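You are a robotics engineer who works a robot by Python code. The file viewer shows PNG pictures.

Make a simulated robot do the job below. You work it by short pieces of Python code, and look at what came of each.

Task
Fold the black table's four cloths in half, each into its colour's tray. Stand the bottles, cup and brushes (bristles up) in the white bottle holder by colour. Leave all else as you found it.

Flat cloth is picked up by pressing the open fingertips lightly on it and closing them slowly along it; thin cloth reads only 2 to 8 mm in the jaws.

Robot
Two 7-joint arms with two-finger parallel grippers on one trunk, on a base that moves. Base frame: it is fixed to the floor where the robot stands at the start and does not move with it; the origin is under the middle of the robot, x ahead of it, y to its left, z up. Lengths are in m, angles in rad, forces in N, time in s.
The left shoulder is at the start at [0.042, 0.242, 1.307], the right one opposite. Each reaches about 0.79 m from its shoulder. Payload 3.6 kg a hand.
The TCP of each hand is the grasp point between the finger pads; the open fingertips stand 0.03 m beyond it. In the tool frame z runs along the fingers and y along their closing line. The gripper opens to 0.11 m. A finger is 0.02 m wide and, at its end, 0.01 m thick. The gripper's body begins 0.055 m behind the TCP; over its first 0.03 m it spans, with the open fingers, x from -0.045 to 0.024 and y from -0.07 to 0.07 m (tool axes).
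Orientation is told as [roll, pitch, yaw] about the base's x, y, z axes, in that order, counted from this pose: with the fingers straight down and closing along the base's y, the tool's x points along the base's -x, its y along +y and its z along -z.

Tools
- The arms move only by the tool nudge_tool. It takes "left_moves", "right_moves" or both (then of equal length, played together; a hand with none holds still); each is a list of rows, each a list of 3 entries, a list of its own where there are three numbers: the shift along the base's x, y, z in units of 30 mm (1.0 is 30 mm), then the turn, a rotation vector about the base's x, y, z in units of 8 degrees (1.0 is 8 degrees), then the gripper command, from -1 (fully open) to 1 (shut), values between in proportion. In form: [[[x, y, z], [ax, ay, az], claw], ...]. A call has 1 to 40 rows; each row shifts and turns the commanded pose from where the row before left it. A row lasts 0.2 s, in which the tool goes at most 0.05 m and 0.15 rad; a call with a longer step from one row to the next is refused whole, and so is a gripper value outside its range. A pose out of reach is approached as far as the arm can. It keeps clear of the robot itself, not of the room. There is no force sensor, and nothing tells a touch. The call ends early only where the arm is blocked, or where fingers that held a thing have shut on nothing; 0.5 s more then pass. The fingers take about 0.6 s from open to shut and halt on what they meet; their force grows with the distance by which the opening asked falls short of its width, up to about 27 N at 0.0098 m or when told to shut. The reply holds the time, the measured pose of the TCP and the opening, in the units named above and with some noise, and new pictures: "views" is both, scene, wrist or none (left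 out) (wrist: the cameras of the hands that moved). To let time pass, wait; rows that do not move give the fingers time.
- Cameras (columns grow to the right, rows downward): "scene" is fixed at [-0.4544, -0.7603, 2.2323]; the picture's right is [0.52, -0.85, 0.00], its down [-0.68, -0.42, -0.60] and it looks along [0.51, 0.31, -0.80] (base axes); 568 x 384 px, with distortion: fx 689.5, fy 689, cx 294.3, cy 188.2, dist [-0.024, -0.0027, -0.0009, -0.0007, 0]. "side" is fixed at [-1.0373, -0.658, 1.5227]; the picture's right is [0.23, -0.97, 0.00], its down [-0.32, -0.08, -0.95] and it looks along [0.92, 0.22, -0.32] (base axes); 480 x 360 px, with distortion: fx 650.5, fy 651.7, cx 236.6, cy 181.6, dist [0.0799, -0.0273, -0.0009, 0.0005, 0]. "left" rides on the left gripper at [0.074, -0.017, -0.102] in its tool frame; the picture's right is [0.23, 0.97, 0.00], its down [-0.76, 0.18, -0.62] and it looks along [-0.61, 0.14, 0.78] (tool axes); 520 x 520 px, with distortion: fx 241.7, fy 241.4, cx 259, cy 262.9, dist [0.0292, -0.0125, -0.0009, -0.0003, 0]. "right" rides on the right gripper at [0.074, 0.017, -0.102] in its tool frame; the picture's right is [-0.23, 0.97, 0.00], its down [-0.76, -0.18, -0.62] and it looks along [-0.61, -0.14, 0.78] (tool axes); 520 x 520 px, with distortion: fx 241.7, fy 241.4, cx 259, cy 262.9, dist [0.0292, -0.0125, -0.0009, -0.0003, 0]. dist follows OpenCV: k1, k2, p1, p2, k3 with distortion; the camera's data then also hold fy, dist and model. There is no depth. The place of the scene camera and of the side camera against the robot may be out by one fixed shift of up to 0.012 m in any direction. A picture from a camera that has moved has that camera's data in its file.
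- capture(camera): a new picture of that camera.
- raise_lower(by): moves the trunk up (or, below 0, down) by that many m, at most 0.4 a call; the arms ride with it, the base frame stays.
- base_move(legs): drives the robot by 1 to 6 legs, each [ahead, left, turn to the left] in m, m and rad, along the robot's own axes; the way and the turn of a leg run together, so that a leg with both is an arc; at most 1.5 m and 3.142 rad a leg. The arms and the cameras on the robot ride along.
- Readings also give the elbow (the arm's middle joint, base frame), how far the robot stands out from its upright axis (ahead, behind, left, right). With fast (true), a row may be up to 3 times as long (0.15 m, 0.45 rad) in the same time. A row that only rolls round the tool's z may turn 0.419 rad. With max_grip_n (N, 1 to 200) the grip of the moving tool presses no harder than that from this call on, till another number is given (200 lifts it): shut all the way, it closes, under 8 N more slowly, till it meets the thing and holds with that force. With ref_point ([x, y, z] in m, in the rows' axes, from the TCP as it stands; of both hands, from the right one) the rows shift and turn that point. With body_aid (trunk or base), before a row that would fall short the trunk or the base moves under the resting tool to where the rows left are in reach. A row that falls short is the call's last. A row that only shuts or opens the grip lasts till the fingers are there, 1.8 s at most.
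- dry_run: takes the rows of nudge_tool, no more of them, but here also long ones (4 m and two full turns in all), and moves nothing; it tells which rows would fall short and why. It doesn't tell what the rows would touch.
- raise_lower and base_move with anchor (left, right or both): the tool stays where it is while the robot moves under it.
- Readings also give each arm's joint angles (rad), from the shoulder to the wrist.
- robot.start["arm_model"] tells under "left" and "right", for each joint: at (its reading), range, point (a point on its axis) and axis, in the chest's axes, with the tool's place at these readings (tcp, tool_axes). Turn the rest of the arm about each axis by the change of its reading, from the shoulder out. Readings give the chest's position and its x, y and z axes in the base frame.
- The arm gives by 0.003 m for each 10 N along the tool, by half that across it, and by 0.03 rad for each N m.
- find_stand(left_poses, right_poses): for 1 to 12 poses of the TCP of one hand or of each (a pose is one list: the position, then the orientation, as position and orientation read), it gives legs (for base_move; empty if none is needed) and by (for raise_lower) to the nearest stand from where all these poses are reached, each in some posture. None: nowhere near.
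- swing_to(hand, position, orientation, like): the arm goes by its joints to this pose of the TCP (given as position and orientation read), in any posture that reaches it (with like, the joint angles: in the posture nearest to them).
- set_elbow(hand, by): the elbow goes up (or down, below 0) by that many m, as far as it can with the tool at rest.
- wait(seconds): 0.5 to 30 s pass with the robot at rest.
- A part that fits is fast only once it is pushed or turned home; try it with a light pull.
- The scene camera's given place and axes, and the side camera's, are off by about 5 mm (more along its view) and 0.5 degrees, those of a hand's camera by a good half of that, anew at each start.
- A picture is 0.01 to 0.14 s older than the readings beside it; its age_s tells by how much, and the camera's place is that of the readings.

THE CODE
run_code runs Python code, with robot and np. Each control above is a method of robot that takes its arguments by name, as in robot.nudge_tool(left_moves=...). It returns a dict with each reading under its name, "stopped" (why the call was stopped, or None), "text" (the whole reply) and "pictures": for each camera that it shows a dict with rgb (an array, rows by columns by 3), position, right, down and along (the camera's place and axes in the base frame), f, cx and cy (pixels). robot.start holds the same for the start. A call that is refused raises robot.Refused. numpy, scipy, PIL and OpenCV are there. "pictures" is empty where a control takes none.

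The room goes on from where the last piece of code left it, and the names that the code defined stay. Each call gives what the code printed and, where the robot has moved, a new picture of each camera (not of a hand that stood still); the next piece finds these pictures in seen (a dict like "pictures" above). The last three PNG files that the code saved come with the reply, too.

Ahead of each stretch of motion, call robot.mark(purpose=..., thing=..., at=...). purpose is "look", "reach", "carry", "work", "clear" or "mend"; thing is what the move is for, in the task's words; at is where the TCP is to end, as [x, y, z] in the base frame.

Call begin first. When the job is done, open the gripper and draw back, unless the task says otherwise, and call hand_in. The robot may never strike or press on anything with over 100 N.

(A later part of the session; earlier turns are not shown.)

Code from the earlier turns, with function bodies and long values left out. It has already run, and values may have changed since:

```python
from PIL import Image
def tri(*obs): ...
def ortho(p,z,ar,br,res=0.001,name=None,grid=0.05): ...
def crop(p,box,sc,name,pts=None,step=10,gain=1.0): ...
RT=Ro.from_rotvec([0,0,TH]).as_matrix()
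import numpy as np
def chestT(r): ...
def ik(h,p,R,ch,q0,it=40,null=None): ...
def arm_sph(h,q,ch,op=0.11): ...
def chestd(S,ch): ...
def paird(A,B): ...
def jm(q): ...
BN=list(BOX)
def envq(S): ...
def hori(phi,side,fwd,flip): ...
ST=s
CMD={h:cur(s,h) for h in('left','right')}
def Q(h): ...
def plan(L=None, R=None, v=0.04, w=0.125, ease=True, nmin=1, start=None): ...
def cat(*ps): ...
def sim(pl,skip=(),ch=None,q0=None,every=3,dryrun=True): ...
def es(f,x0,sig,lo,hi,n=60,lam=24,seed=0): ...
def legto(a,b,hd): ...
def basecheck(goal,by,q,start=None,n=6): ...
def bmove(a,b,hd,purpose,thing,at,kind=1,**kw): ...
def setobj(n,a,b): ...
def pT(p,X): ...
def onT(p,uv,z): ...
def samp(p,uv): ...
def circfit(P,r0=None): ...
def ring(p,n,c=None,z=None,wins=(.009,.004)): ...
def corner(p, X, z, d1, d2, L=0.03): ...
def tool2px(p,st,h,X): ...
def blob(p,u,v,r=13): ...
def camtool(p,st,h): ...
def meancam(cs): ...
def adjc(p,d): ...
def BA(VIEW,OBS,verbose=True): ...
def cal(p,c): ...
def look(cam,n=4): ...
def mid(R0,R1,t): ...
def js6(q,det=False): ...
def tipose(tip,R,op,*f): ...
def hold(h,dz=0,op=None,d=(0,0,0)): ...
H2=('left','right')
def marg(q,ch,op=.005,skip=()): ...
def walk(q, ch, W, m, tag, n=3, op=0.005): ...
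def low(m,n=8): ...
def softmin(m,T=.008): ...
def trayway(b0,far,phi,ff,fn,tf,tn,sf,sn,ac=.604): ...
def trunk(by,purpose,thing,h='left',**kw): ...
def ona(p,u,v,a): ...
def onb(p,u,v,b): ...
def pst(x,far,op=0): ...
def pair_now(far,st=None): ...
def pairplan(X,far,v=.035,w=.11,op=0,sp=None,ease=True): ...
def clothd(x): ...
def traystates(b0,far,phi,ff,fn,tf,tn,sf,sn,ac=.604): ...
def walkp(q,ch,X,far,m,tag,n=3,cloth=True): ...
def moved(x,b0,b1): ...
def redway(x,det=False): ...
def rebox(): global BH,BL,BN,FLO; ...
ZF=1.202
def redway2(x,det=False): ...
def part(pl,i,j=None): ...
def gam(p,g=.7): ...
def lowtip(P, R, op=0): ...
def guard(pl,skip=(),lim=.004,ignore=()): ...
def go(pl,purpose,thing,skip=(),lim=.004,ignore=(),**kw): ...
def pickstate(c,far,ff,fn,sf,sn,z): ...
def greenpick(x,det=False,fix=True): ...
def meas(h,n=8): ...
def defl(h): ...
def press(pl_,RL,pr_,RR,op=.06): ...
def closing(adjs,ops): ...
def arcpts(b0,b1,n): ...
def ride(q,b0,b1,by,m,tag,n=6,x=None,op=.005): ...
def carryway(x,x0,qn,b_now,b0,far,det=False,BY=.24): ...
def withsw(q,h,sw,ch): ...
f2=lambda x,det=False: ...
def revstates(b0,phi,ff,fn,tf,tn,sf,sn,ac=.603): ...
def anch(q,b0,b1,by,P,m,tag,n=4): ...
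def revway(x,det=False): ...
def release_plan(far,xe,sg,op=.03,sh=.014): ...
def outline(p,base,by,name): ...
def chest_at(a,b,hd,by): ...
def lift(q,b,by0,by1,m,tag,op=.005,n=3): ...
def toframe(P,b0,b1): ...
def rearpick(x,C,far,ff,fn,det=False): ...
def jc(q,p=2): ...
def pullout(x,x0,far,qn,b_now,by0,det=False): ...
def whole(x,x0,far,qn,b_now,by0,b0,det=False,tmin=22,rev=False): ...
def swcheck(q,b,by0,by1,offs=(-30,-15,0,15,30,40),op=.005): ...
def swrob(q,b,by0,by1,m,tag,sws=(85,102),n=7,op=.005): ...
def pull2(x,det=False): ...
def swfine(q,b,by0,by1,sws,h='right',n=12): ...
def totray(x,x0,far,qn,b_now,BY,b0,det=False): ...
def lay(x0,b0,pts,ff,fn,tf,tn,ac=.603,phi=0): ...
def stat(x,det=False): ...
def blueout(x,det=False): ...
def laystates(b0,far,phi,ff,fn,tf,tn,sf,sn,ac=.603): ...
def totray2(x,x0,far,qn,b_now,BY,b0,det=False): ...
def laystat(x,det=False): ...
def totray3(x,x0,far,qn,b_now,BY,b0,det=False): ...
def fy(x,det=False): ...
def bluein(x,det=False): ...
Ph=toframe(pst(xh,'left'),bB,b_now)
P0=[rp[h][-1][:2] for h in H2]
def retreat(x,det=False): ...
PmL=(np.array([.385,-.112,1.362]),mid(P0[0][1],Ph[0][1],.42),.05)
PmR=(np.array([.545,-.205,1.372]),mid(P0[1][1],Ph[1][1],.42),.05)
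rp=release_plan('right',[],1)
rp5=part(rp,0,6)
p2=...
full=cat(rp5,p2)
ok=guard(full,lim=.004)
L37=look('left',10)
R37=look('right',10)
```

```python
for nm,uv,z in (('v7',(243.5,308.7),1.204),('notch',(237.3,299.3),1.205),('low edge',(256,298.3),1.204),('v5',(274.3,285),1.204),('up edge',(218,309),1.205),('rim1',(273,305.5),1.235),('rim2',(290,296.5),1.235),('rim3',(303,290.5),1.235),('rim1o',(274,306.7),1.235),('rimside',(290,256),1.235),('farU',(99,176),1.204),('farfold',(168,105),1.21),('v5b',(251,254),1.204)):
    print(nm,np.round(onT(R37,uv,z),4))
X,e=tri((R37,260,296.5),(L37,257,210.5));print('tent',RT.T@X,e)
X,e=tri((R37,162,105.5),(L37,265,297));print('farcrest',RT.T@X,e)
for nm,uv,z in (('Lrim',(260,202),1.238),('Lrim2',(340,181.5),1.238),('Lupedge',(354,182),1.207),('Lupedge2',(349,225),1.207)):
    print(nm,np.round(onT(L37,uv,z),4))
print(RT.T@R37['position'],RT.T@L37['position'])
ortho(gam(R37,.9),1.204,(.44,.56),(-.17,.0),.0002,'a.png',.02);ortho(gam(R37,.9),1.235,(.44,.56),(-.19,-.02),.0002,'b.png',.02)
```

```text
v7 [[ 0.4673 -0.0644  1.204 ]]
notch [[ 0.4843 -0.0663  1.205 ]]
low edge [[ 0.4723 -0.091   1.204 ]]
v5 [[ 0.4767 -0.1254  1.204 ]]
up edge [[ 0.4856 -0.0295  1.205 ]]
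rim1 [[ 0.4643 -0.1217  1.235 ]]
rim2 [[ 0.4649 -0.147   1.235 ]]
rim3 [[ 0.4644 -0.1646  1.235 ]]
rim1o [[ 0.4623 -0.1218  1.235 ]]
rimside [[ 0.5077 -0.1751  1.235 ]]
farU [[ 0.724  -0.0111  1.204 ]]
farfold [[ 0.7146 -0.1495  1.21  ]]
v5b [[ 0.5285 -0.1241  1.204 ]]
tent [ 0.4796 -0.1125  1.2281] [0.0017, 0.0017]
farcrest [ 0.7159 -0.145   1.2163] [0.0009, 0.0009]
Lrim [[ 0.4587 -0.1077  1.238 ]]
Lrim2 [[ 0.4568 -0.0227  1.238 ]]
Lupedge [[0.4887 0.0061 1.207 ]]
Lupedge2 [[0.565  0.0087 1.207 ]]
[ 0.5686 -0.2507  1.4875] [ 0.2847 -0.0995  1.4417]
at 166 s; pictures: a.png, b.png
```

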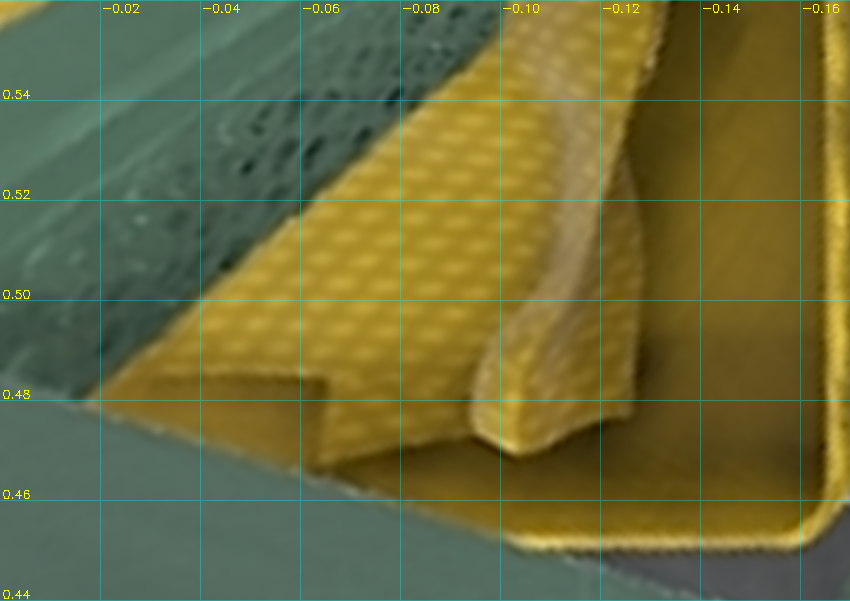

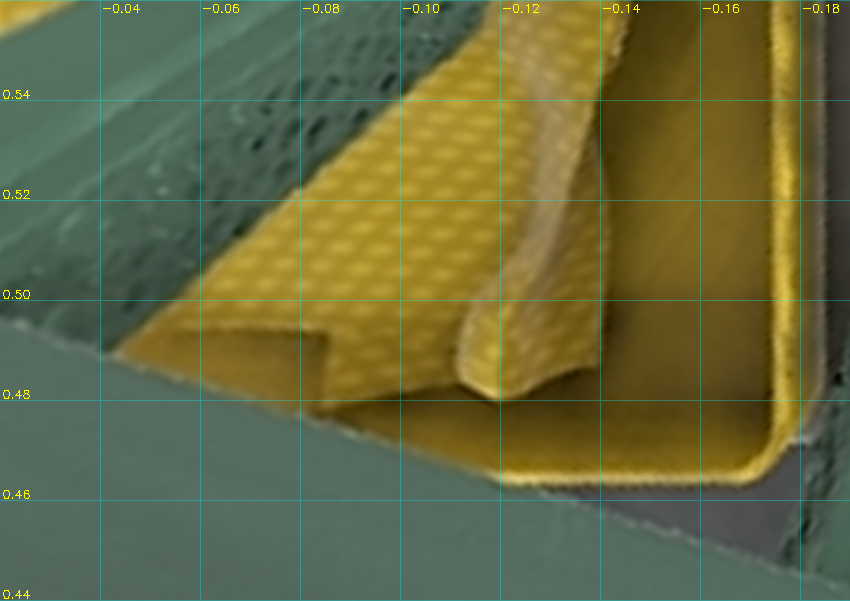

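```python
qn={h:Q(h) for h in H2};ch=chestT(ST);OPL=.046
def fixposes(x):
    lf,rphi,rs,rf,pa=x
    RL=hori(-90,0,lf,0);RR=hori(rphi,rs,rf,1)
    PL=lowtip([.471-OPL/2,-.074,ZF+.002],RL);PR=lowtip([pa,-.005,ZF+.002],RR)
    return RL,RR,PL,PR
def margx(q,ch,ops):
    S={h:arm_sph(h,q[h],ch,ops[h]) for h in H2};m={}
    for h in H2:
        D=envq(S[h]).copy();D[:,BN.index('shelf')]+=.04
        if h=='left':D[:,BN.index('tfyellow')]+=.04
        m[h[0]+'env']=D.min()+.01;m[h[0]+'jm']=jm(q[h])*.15;m[h[0]+'str']=.12*(q[h][3]-.45);m[h[0]+'ch']=chestd(S[h][3:],ch).min()
    m['pair']=paird(S['left'],S['right']);return m
def fx(x,det=False):
    RL,RR,PL,PR=fixposes(x);m={}
    q=walk(qn,ch,[[(PL+[0,0,.05],RL),(PR+[0,0,.05],RR)]],m,'A',4,.03)
    for tag,dl in (('P',0),('S',.045)):
        for h,p,R in (('left',PL+[0,dl,0],RL),('right',PR,RR)): q[h],e=ik(h,p,R,ch,q[h]);m[tag+h[0]+'e']=.1-5*e
        m.update({tag+k:v for k,v in margx(q,ch,{'left':OPL,'right':0}).items()})
    c=-softmin(m)+.03*x[4]+.00002*abs(x[1]+40)
    return (c,low(m,10),q) if det else c
xf,c=es(fx,[15,-30,20,10,.58],[5,10,8,6,.015],[3,-90,-10,-20,.53],[30,20,35,35,.62],n=25,lam=18);print(xf,fx(xf,True))
```

```text
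[ 17.7219 -13.2233  35.       1.6922   0.62  ] (np.float64(-0.0023278215605793827), {'Alhand': 0.032, 'Slstr': 0.037, 'Apair': 0.038, 'Pljm': 0.041, 'Plstr': 0.043, 'Prstr': 0.048, 'Srstr': 0.048, 'Aljm': 0.049, 'Sljm': 0.049, 'Ppair': 0.05}, {'left': array([ 1.129 , -0.0744, -1.3164,  0.7582,  1.8671, -1.6489, -0.9069]), 'right': array([ 1.0624,  0.3307, -1.2341,  0.8502,  1.5192, -0.9049, -1.6737])})
at 166 s; pictures: none, as the robot has not moved
```

```python
xf2=[18,-15,33,2,.60];print(fx(xf2,True)[1]);RL,RR,PL,PR=fixposes(xf2)
PR=PR+[0,.006,.005]
pl=plan(L=[(PL+[-.012,-.01,.085],mid(CMD['left'][1],RL,.7),OPL),(PL+[0,0,.04],RL,OPL,.7)],R=[(PR+[-.005,-.05,.075],mid(CMD['right'][1],RR,.7),.015),(PR+[0,0,.022],RR,0,.7)])
r=go(pl,'mend','yellow cloth',ignore=('tfyellow',))
L38=look('left',8);R38=look('right',8)
Image.fromarray(np.hstack([gam(L38,.9)['rgb'],gam(R38,.9)['rgb']])).resize((1560,780),Image.BICUBIC).save('w.png')
```

```text
{'Apair': 0.018, 'Ppair': 0.028, 'Alhand': 0.032, 'Spair': 0.036, 'Slstr': 0.037, 'Pljm': 0.042, 'Plstr': 0.043, 'Aljm': 0.049, 'Sljm': 0.049, 'Plenv': 0.052}
N 13 [('pair', (0.027, 12)), ('l:jm', (0.0316, 12)), ('r:tlyellow', (0.0449, 12)), ('r:ik', (0.0493, 10)), ('l:ik', (0.0494, 10)), ('r:jm', (0.0643, 0))] {'left': [1.17, -0.09, -1.32, 0.92, 1.9, -1.71, -0.7], 'right': [1.11, 0.38, -1.3, 1.03, 1.44, -1.0, -1.39]}
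t 169.5 stopped None base [ 0.021 -0.262 34.285] chest z 1.594 pitch 0.1
  left [ 0.448  -0.073   1.2757] dcmd [0.  0.7 0.3] 0.006 op 0.046 q [ 1.17 -0.08 -1.32  0.92  1.91 -1.72 -0.71] sw 73 tfyellow 25 0.013
  right [ 0.6033 -0.0167  1.2565] dcmd [-0.5  0.4  0.1] 0.006 op 0.0 q [ 1.11  0.38 -1.29  1.04  1.43 -1.   -1.38] sw 75 tlyellow 11 0.045
at 170 s; pictures: scene, right, left, side, w.png
```

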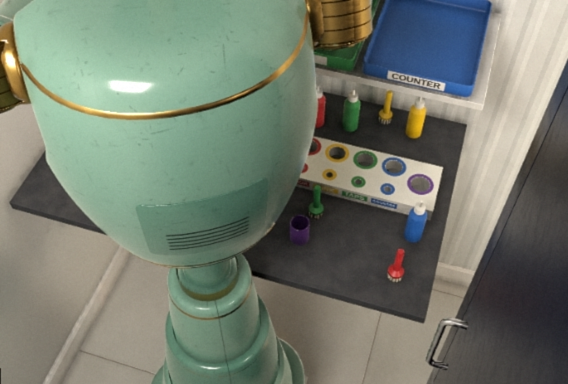

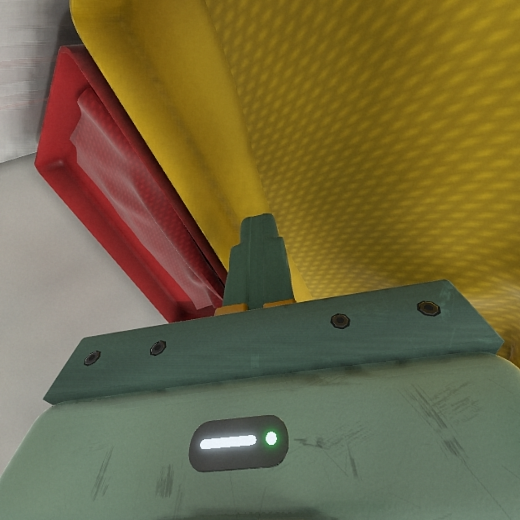

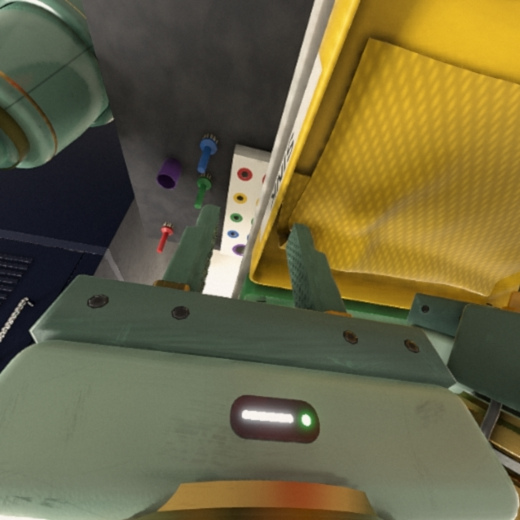

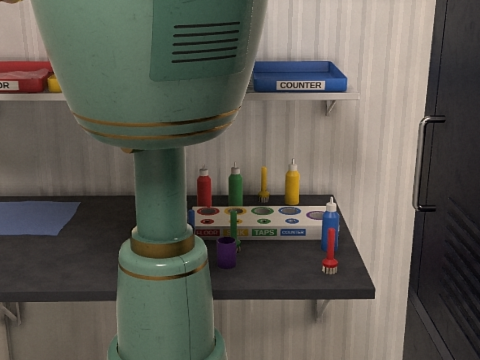

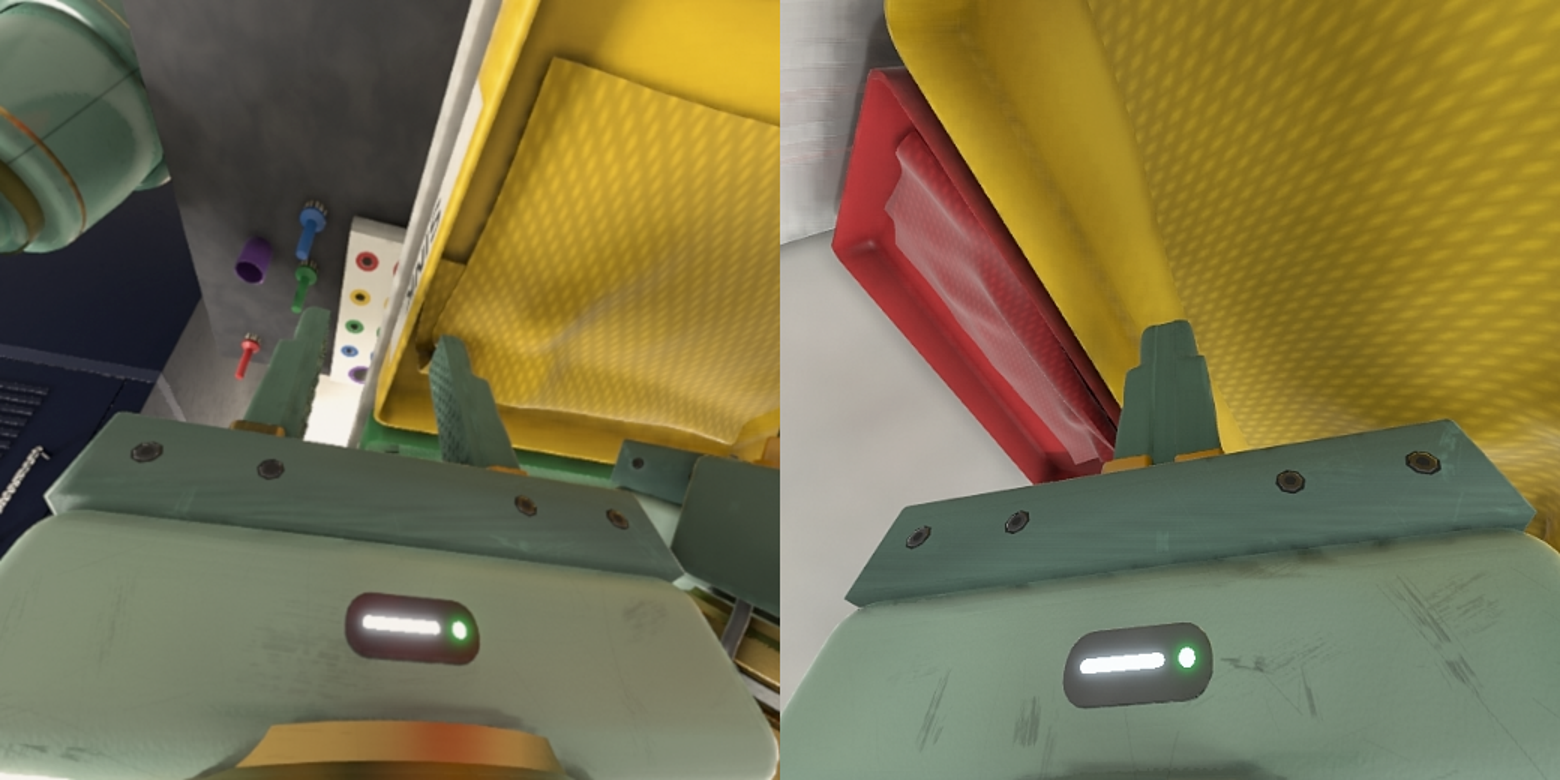

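```python
p,R=meas('left');op=.046
C=[p+R@np.array([x,y,.03]) for x in(-.01,.01) for y in(op/2,op/2+.01)];print(np.round(C,4))
crop(gam(L38,.9),(250,140,340,260),8,'a.png',pts=np.vstack([pT(L38,c) for c in C]),step=10)
im1=ortho(gam(L38,.9),1.207,(.44,.53),(-.13,.03),.0002,None,.02);im2=ortho(gam(L38,.9),1.238,(.44,.53),(-.13,.03),.0002,None,.02)
Image.fromarray(np.vstack([im1,im2])).save('b.png');print(RT.T@L38['position'])
ortho(gam(R38,.9),1.204,(.55,.68),(-.08,.06),.0002,'c.png',.02)
```

```text
[[ 0.4707 -0.092   1.2503]
 [ 0.4807 -0.0921  1.2503]
 [ 0.4708 -0.073   1.2441]
 [ 0.4808 -0.0731  1.2441]]
[0.4314 0.0332 1.3519]
at 170 s; pictures: a.png, b.png, c.png
```

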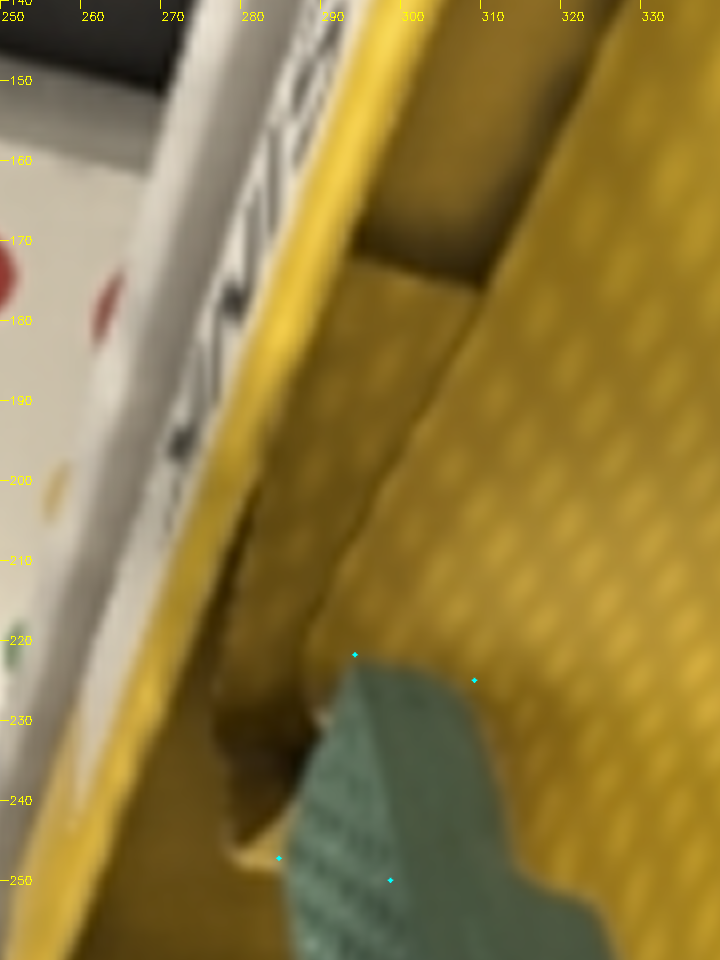

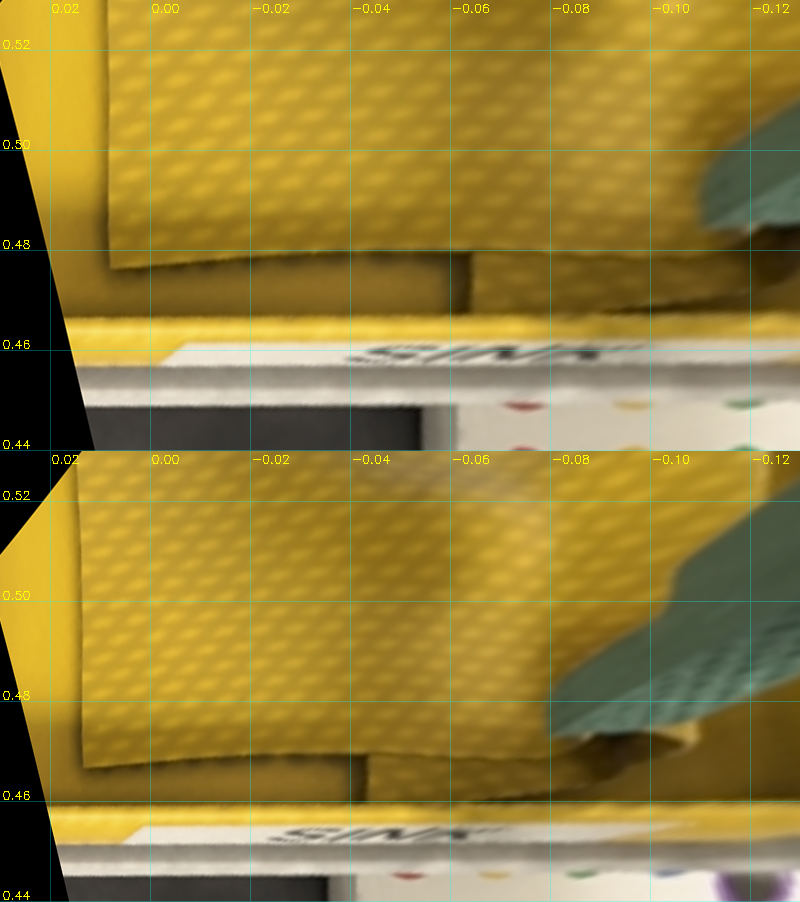

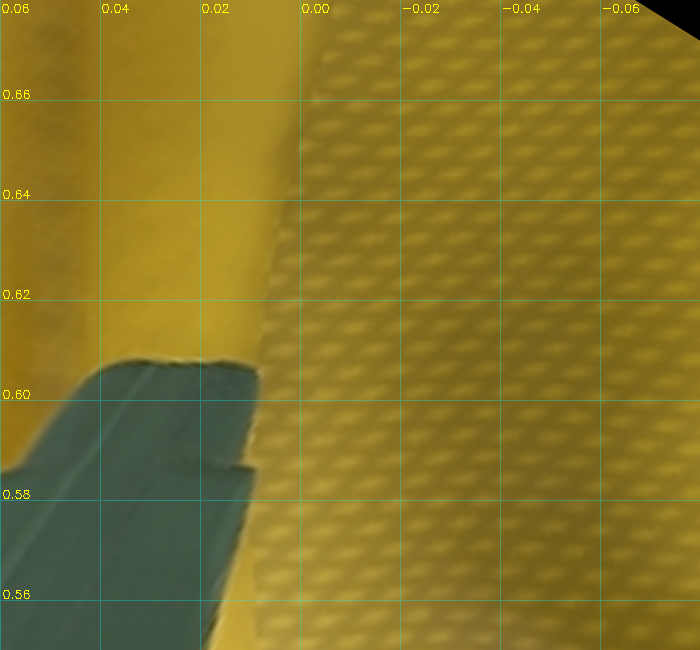

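```python
pL=CMD['left'][0].copy();pR=CMD['right'][0].copy()
AL=pL+[-.0052,-.001,-.0392];AR=pR+[0,0,-.0232]
pl=plan(L=[(pL+[-.0052,-.001,-.012],RL,OPL,.4),(AL,RL,OPL,.3)],R=[(pR+[0,0,-.009],RR,0,.4),(AR,RR,0,.3)],v=.03)
r=go(pl,'mend','yellow cloth',ignore=('tfyellow','shelf'))
for h in H2:print(h,defl(h))
L39=look('left',6);crop(gam(L39,.9),(230,110,370,270),6,'a.png',step=20)
```

```text
N 6 [('pair', (0.029, 0)), ('l:jm', (0.0301, 5)), ('r:tlyellow', (0.0447, 0)), ('r:ik', (0.0486, 4)), ('l:ik', (0.0499, 3)), ('r:tryellow', (0.0656, 5))] {'left': [1.1, -0.1, -1.34, 0.86, 1.83, -1.64, -0.78], 'right': [1.07, 0.35, -1.29, 0.97, 1.43, -0.95, -1.45]}
t 171.4 stopped None base [ 0.021 -0.262 34.285] chest z 1.594 pitch 0.1
  left [ 0.4426 -0.0744  1.2373] dcmd [-0.2  0.3  1.1] 0.005 op 0.046 q [ 1.1  -0.1  -1.33  0.87  1.83 -1.64 -0.78] sw 74 tfyellow 29 -0.003
  right [ 0.6032 -0.0169  1.2335] dcmd [-0.6  0.2  0.3] 0.006 op 0.0 q [ 1.08  0.35 -1.29  0.97  1.42 -0.95 -1.44] sw 75 tlyellow 11 0.044
left (array([-0.4426,  0.0191,  1.2134]), array([-3.0469, -1.3323, -3.5804]))
right (array([-0.4955,  0.6029,  0.3121]), array([-2.4424,  0.0335, -5.5507]))
at 171 s; pictures: scene, right, left, side, a.png
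```

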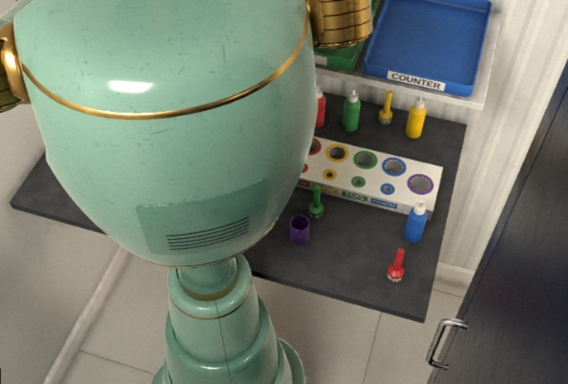

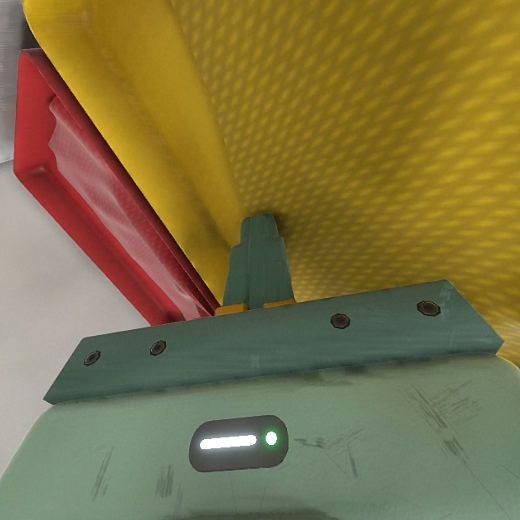

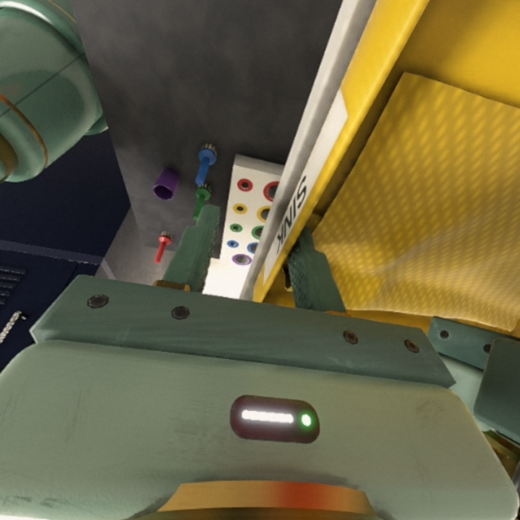

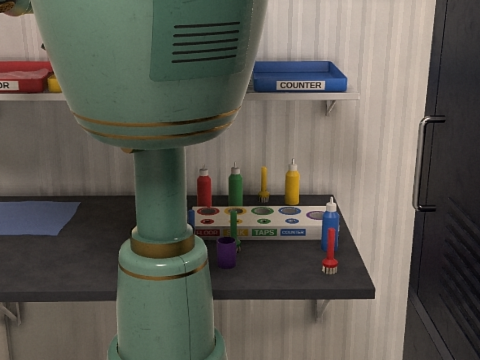

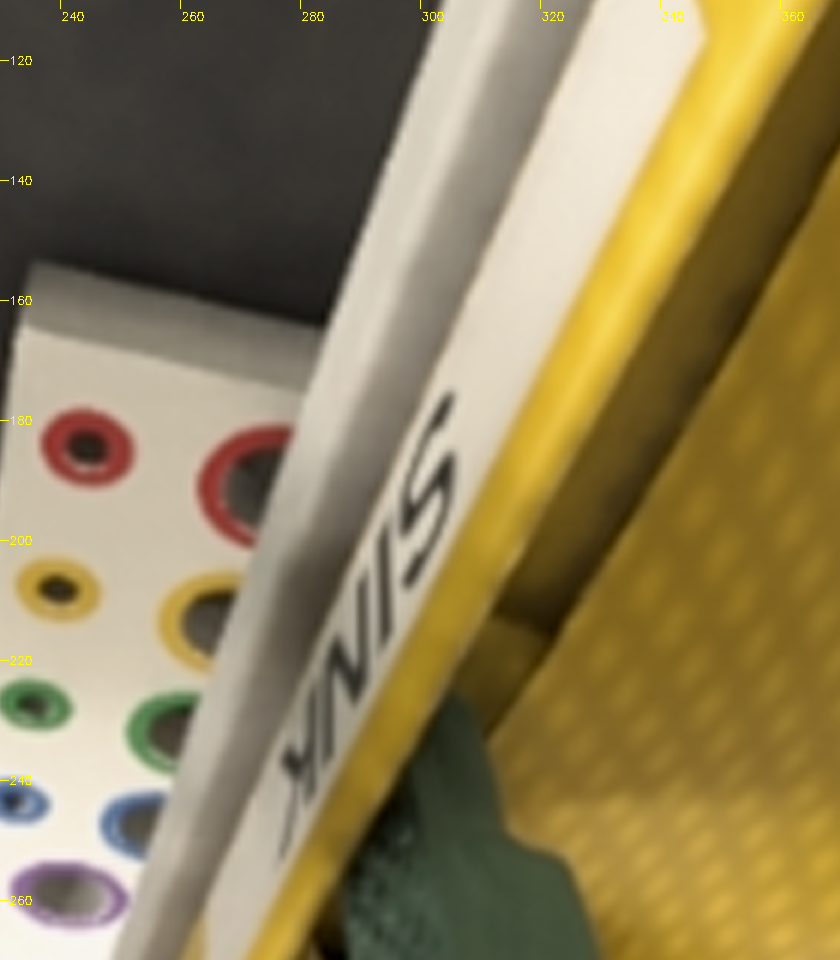

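```python
AL=CMD['left'][0]+[0,0,-.0013];AR=CMD['right'][0]+[0,0,-.0036]
r=go({'left':[(AL,RL,OPL)],'right':[(AR,RR,0)]},'mend','yellow cloth',ignore=('tfyellow','shelf'))
dl,dr_=defl('left'),defl('right');print(dl,dr_)
if dr_[0][2]>1.0 and 1.5<dl[0][2]<4:
    pl=plan(L=[(AL+[.0005,.043,0],RL,OPL,.3)],v=.03)
    r=go(pl,'mend','yellow cloth',ignore=('tfyellow','shelf'));print(defl('left'),defl('right'))
L40=look('left',6);R40=look('right',6);crop(gam(L40,.9),(230,90,450,330),4.5,'a.png',step=20)
ortho(gam(L40,.9),1.207,(.44,.70),(-.17,.05),.0004,'b.png',.02)
```

```text
N 1 [('l:jm', (0.0298, 0)), ('pair', (0.0327, 0)), ('r:tlyellow', (0.0447, 0)), ('r:ik', (0.0499, 0)), ('l:ik', (0.05, 0)), ('r:tryellow', (0.0633, 0))] {'left': [1.1, -0.1, -1.33, 0.86, 1.82, -1.64, -0.79], 'right': [1.07, 0.34, -1.28, 0.95, 1.42, -0.94, -1.47]}
t 172.1 stopped None base [ 0.021 -0.262 34.285] chest z 1.595 pitch 0.0
  left [ 0.4422 -0.0745  1.2371] dcmd [-0.6  0.2  2.2] 0.007 op 0.0456 q [ 1.1  -0.1  -1.33  0.87  1.83 -1.64 -0.79] sw 74 tfyellow 29 -0.003
  right [ 0.6034 -0.0166  1.233 ] dcmd [-0.4  0.5  3.4] 0.006 op 0.0 q [ 1.07  0.34 -1.28  0.96  1.42 -0.95 -1.45] sw 75 tlyellow 11 0.044
(array([-0.85  , -0.1761,  2.2745]), array([-3.2053, -3.9585, -4.0558])) (array([-0.4457,  0.9271,  3.2545]), array([ 1.2097, -1.55  , -5.7868]))
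N 7 [('l:jm', (0.0298, 0)), ('pair', (0.0308, 0)), ('l:ik', (0.049, 6)), ('l:tfred', (0.0666, 5)), ('l:trred', (0.0666, 5)), ('l:tlyellow', (0.0667, 2))] {'left': [1.11, -0.06, -1.3, 0.79, 1.85, -1.66, -0.89]}
t 173.7 stopped None base [ 0.021 -0.262 34.285] chest z 1.594 pitch 0.0
  left [ 0.4428 -0.0322  1.2373] dcmd [-0.5 -0.5  2.4] 0.007 op 0.046 q [ 1.11 -0.05 -1.29  0.82  1.85 -1.67 -0.88] sw 72 tfyellow 29 -0.004
  right [ 0.6035 -0.0165  1.2327] dcmd [-0.3  0.6  3.1] 0.006 op 0.0 q [ 1.07  0.34 -1.28  0.96  1.42 -0.94 -1.45] sw 75 tlyellow 11 0.044
(array([-0.7015, -0.6125,  2.3231]), array([-4.7807, -3.2295, -4.8884])) (array([-0.4547,  1.2131,  3.1905]), array([ 2.4226, -0.948 , -5.6936]))
at 174 s; pictures: scene, left, side, a.png, b.png
```

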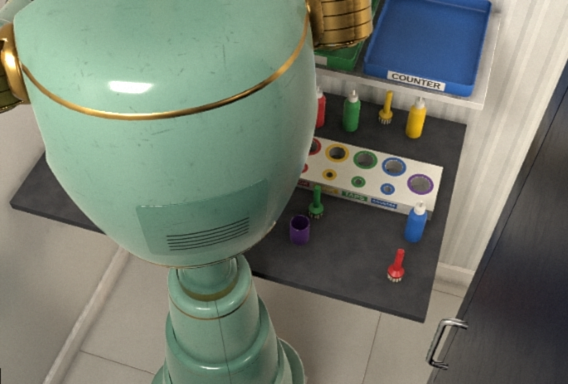

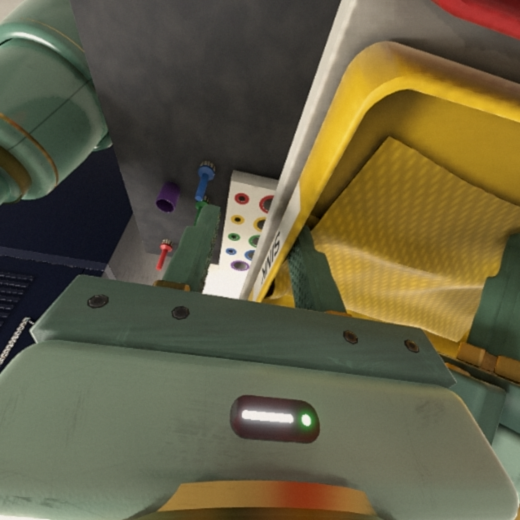

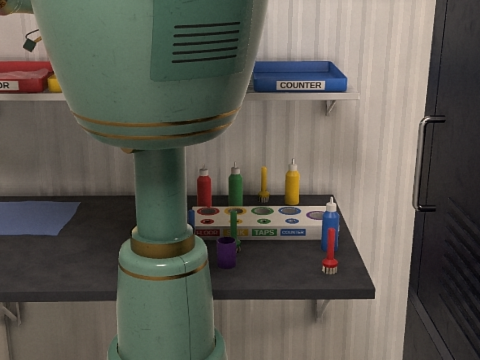

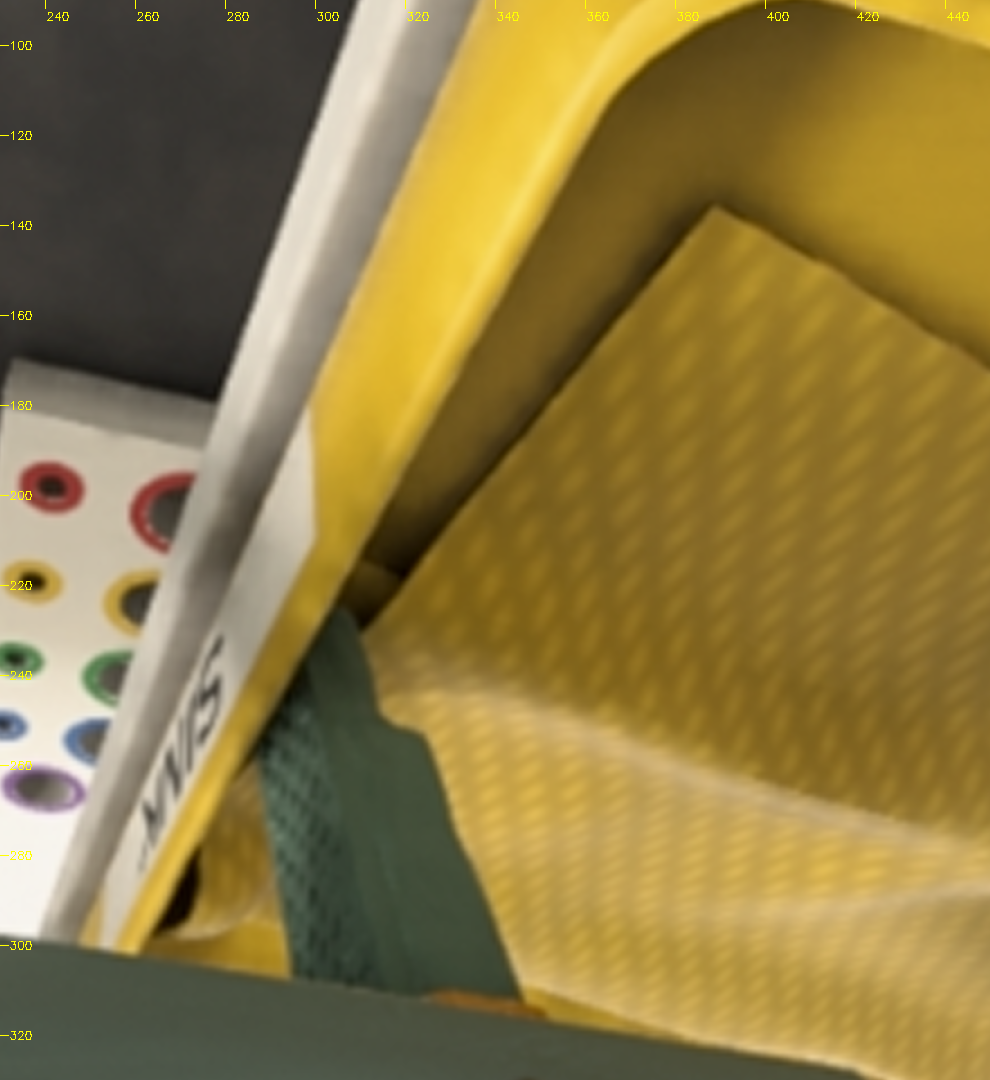

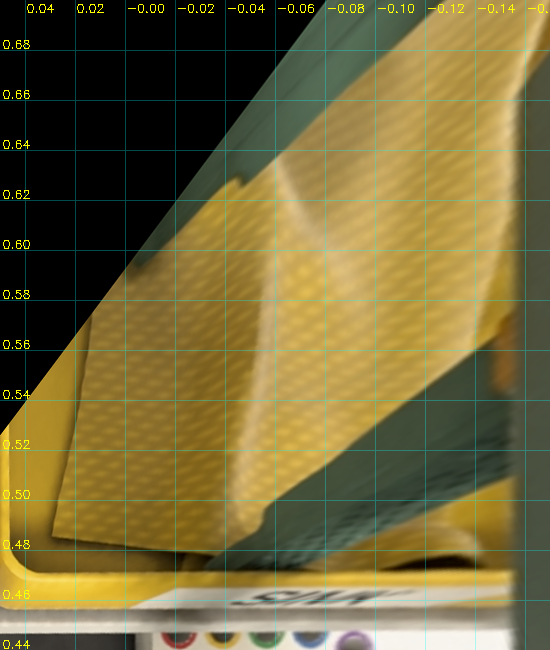

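```python
Image.fromarray(np.hstack([gam(L40,.9)['rgb'],gam(R40,.9)['rgb']])).resize((1560,780),Image.BICUBIC).save('w.png')
ortho(gam(R40,.9),1.204,(.50,.76),(-.19,.06),.0004,'b.png',.02)
crop(gam(L40,.9),(235,240,335,320),9,'a.png',step=10)
```

```text
at 174 s; pictures: w.png, b.png, a.png
```

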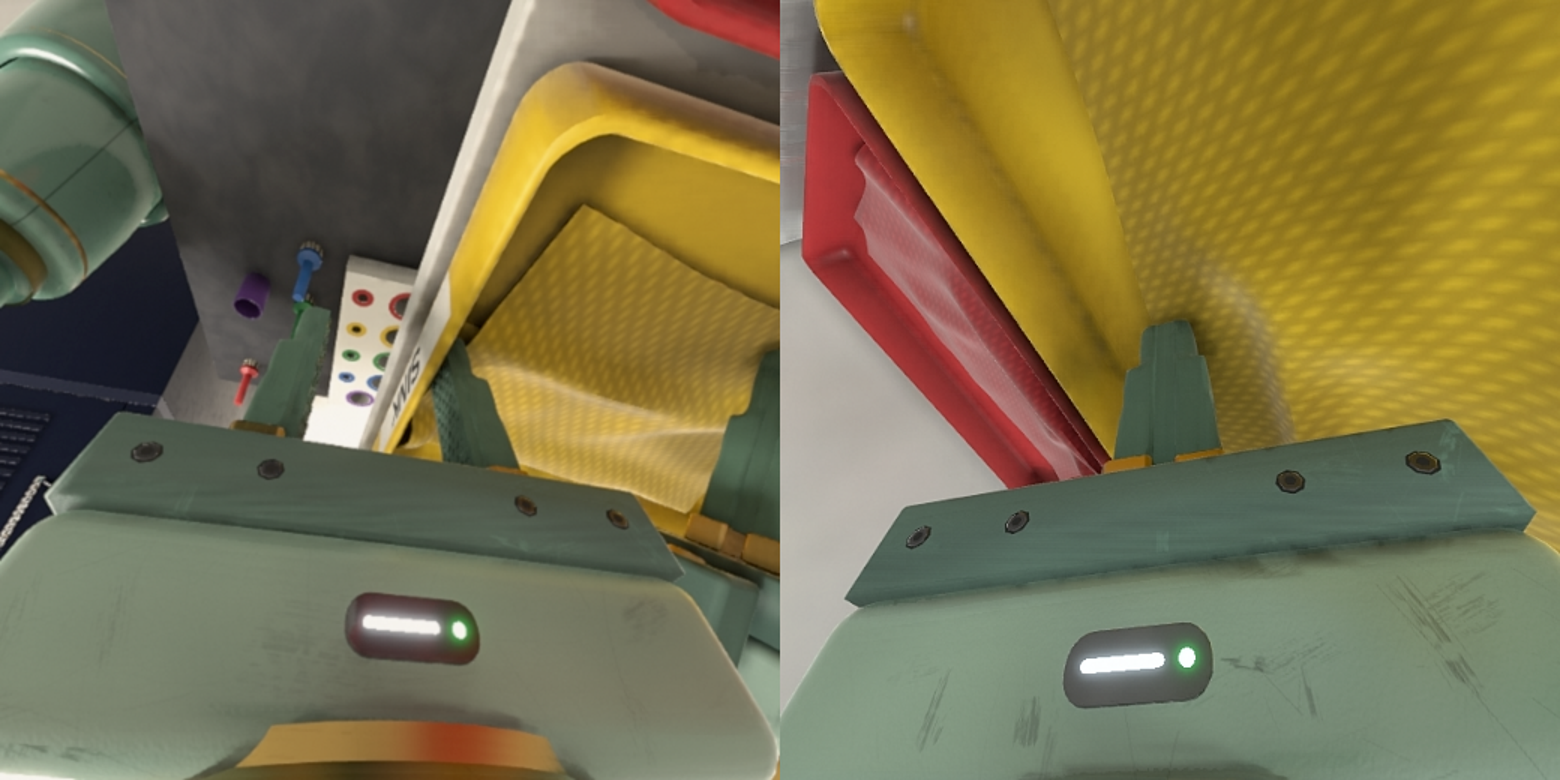

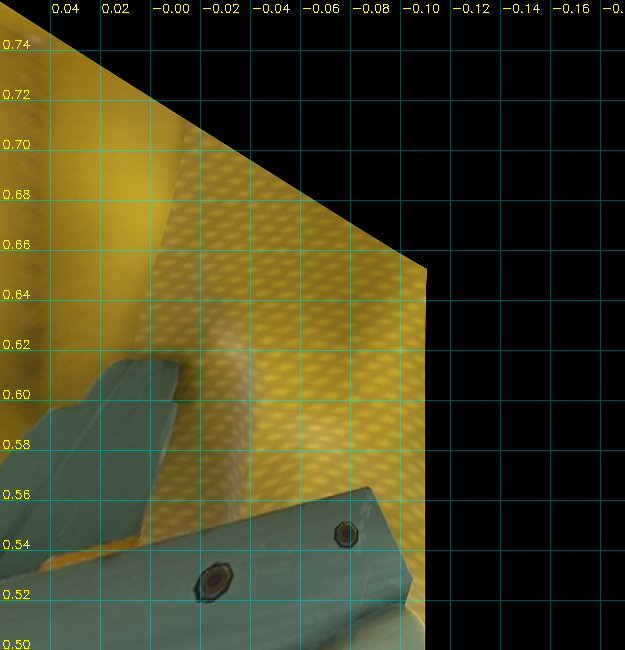

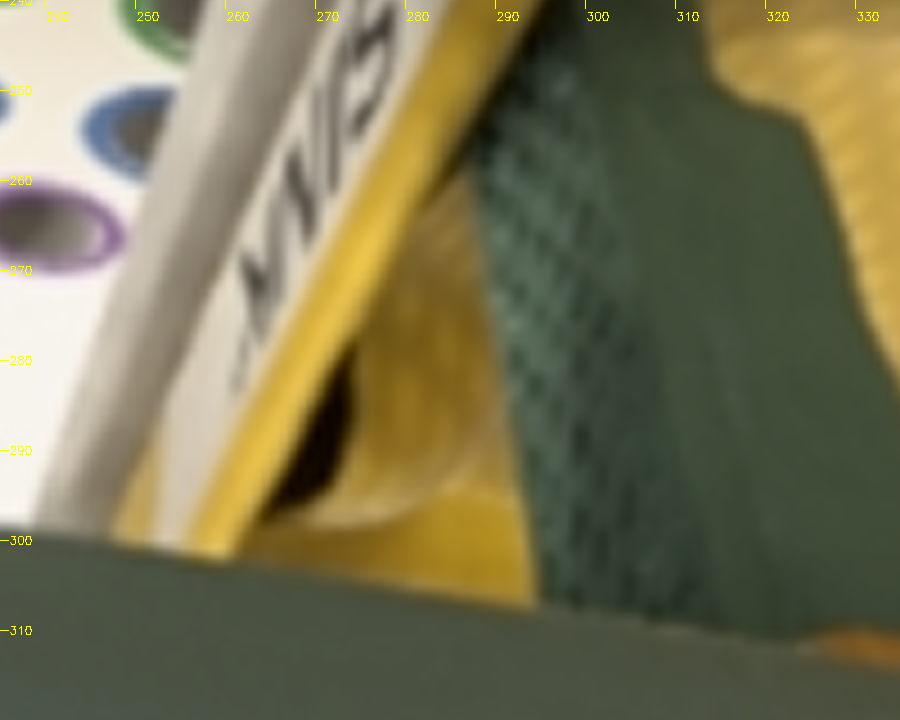

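```python
RR2=hori(-8,27,6,1)
def tipat(P,R): return np.array(P)-.03*R[:,2]
PA=tipat([.502,-.088,1.252],RR2)
pR=CMD['right'][0]
pl=plan(R=[(pR+[0,-.004,.028],RR,0,.5),(tipat([.56,-.075,1.258],mid(RR,RR2,.6)),mid(RR,RR2,.6),0,.7),(PA,RR2,0,.6)],v=.035)
pe=plan(R=[(tipat([.502,-.108,1.222],RR2),RR2,0,.3),(tipat([.502,-.125,1.207],RR2),RR2,0,.3)],start={'right':pl['right'][-1]})
ok=guard(cat(pl,pe),ignore=('shelf',))
if ok:
    r=go(pl,'mend','yellow cloth')
    L41=look('left',6);R41=look('right',6)
    Image.fromarray(np.hstack([gam(L41,.9)['rgb'],gam(R41,.9)['rgb']])).resize((1560,780),Image.BICUBIC).save('w.png')
    ortho(gam(R41,.9),1.204,(.44,.72),(-.19,.06),.0004,'b.png',.02)
```

```text
N 17 [('r:tryellow', (0.0118, 16)), ('r:tfyellow', (0.0164, 16)), ('r:tfgreen', (0.0207, 16)), ('r:tlgreen', (0.0207, 16)), ('pair', (0.0234, 9)), ('r:tlyellow', (0.045, 0))] {'right': [0.97, 0.78, -1.4, 1.79, 1.19, -1.14, -0.97]}
N 10 [('pair', (0.0234, 9)), ('r:tfyellow', (0.0289, 9)), ('r:tlyellow', (0.045, 0)), ('r:ik', (0.0488, 3)), ('r:shelf', (0.0517, 0)), ('r:tryellow', (0.0651, 9))] {'right': [1.07, 0.7, -1.39, 1.78, 1.3, -1.27, -0.91]}
t 176.2 stopped None base [ 0.021 -0.262 34.285] chest z 1.594 pitch 0.1
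  left [ 0.4431 -0.0317  1.2371] dcmd [-0.2 -0.1  2.2] 0.006 op 0.046 q [ 1.11 -0.05 -1.29  0.82  1.85 -1.67 -0.87] sw 72 tfyellow 29 -0.003
  right [ 0.4971 -0.1016  1.279 ] dcmd [ 0.1 -0.6  0.4] 0.003 op 0.0 q [ 1.09  0.7  -1.4   1.78  1.3  -1.26 -0.9 ] sw 83 tfyellow 24 0.030
at 176 s; pictures: scene, right, side, w.png, b.png
```

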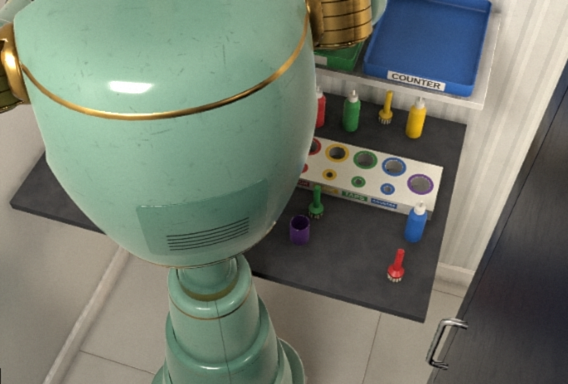

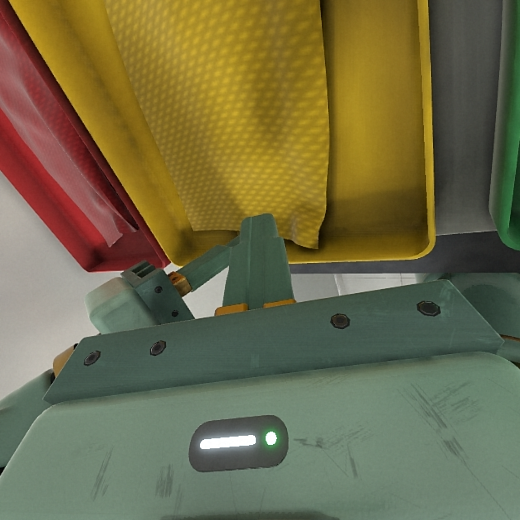

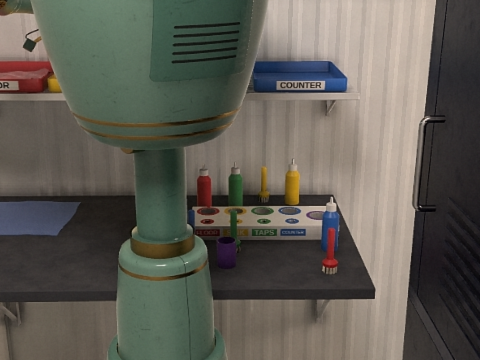

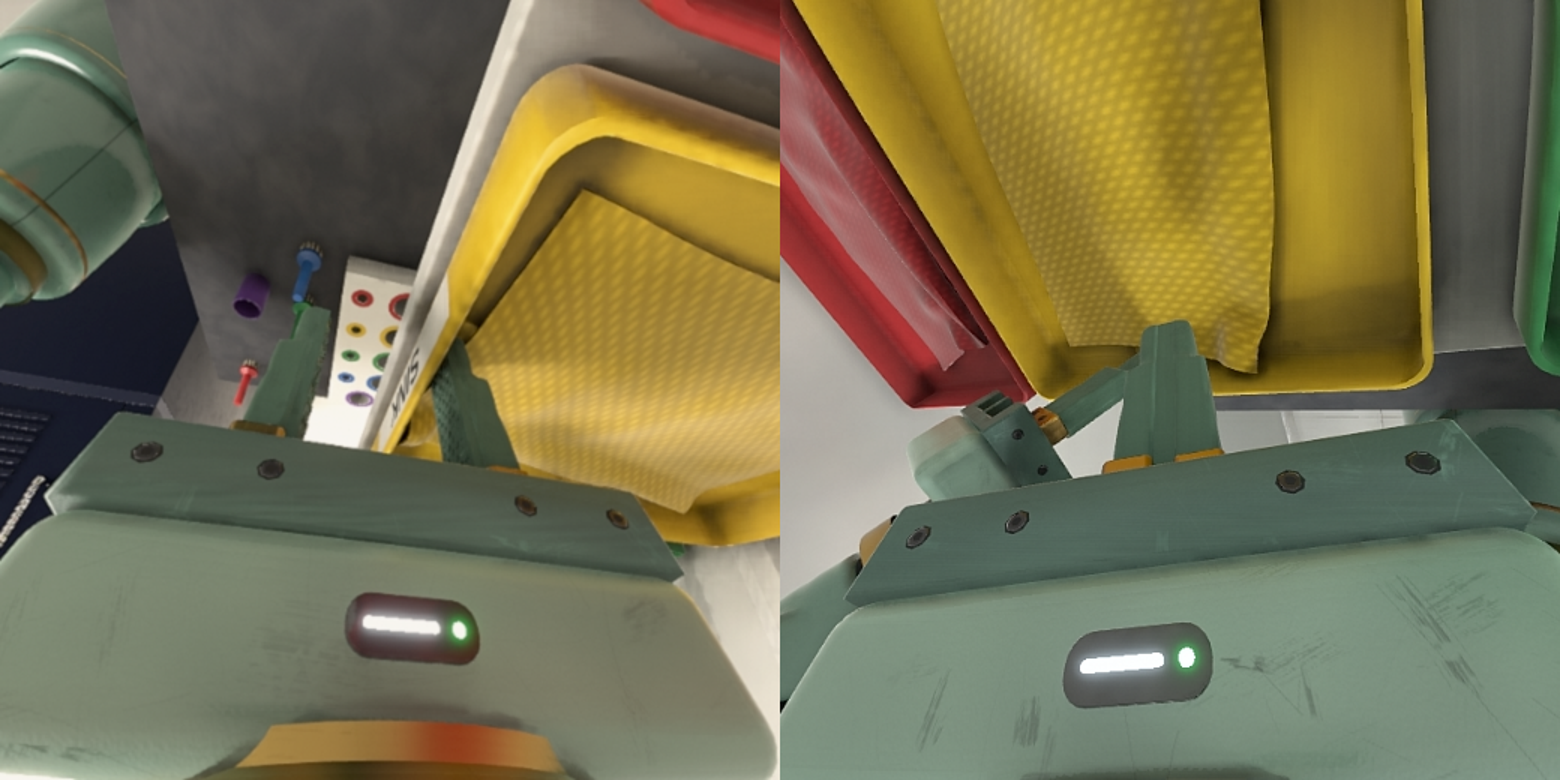

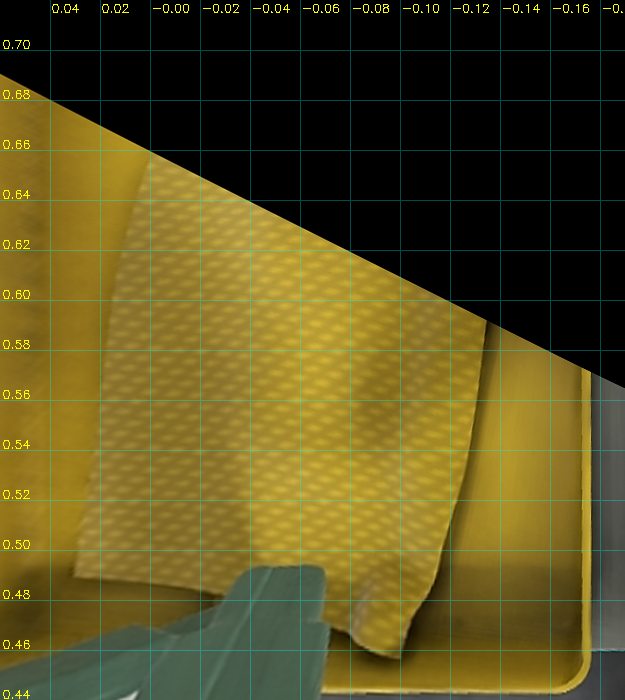

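```python
pe=plan(R=[(tipat([.495,-.089,1.231],RR2),RR2,0,.35),(tipat([.495,-.103,1.218],RR2),RR2,0,.25),(tipat([.495,-.111,1.2085],RR2),RR2,0,.2),(tipat([.495,-.120,1.2078],RR2),RR2,0,.2)],v=.03)
r=go(pe,'mend','yellow cloth',ignore=('shelf',));print(defl('left'),defl('right'))
L42=look('left',6);R42=look('right',6)
Image.fromarray(np.hstack([gam(L42,.9)['rgb'],gam(R42,.9)['rgb']])).resize((1560,780),Image.BICUBIC).save('w.png')
Image.fromarray(np.hstack([ortho(gam(L42,.9),1.207,(.44,.72),(-.19,.06),.0004,None,.02),ortho(gam(R42,.9),1.204,(.44,.72),(-.19,.06),.0004,None,.02)])).save('b.png')
```

```text
N 10 [('r:tfyellow', (0.0103, 9)), ('r:tryellow', (0.0167, 9)), ('pair', (0.019, 2)), ('r:tfgreen', (0.0237, 9)), ('r:tlgreen', (0.0237, 9)), ('r:ik', (0.0494, 9))] {'right': [0.98, 0.77, -1.42, 1.81, 1.18, -1.15, -0.94]}
t 178.5 stopped None base [ 0.021 -0.262 34.285] chest z 1.594 pitch 0.1
  left [ 0.4432 -0.0316  1.2371] dcmd [-0.1  0.   2.2] 0.005 op 0.046 q [ 1.11 -0.05 -1.29  0.82  1.85 -1.67 -0.87] sw 72 tfyellow 29 -0.003
  right [ 0.49   -0.1331  1.2339] dcmd [-0.  -0.1 -0.5] 0.002 op 0.0 q [ 0.98  0.77 -1.42  1.81  1.17 -1.15 -0.93] sw 84 tfyellow 30 0.010
(array([-0.2888, -0.0449,  2.271 ]), array([-3.3585, -2.8381, -3.6115])) (array([-0.2268,  0.3504, -0.3976]), array([ 0.6694, -1.8697, -1.0866]))
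at 179 s; pictures: scene, right, side, w.png, b.png
```

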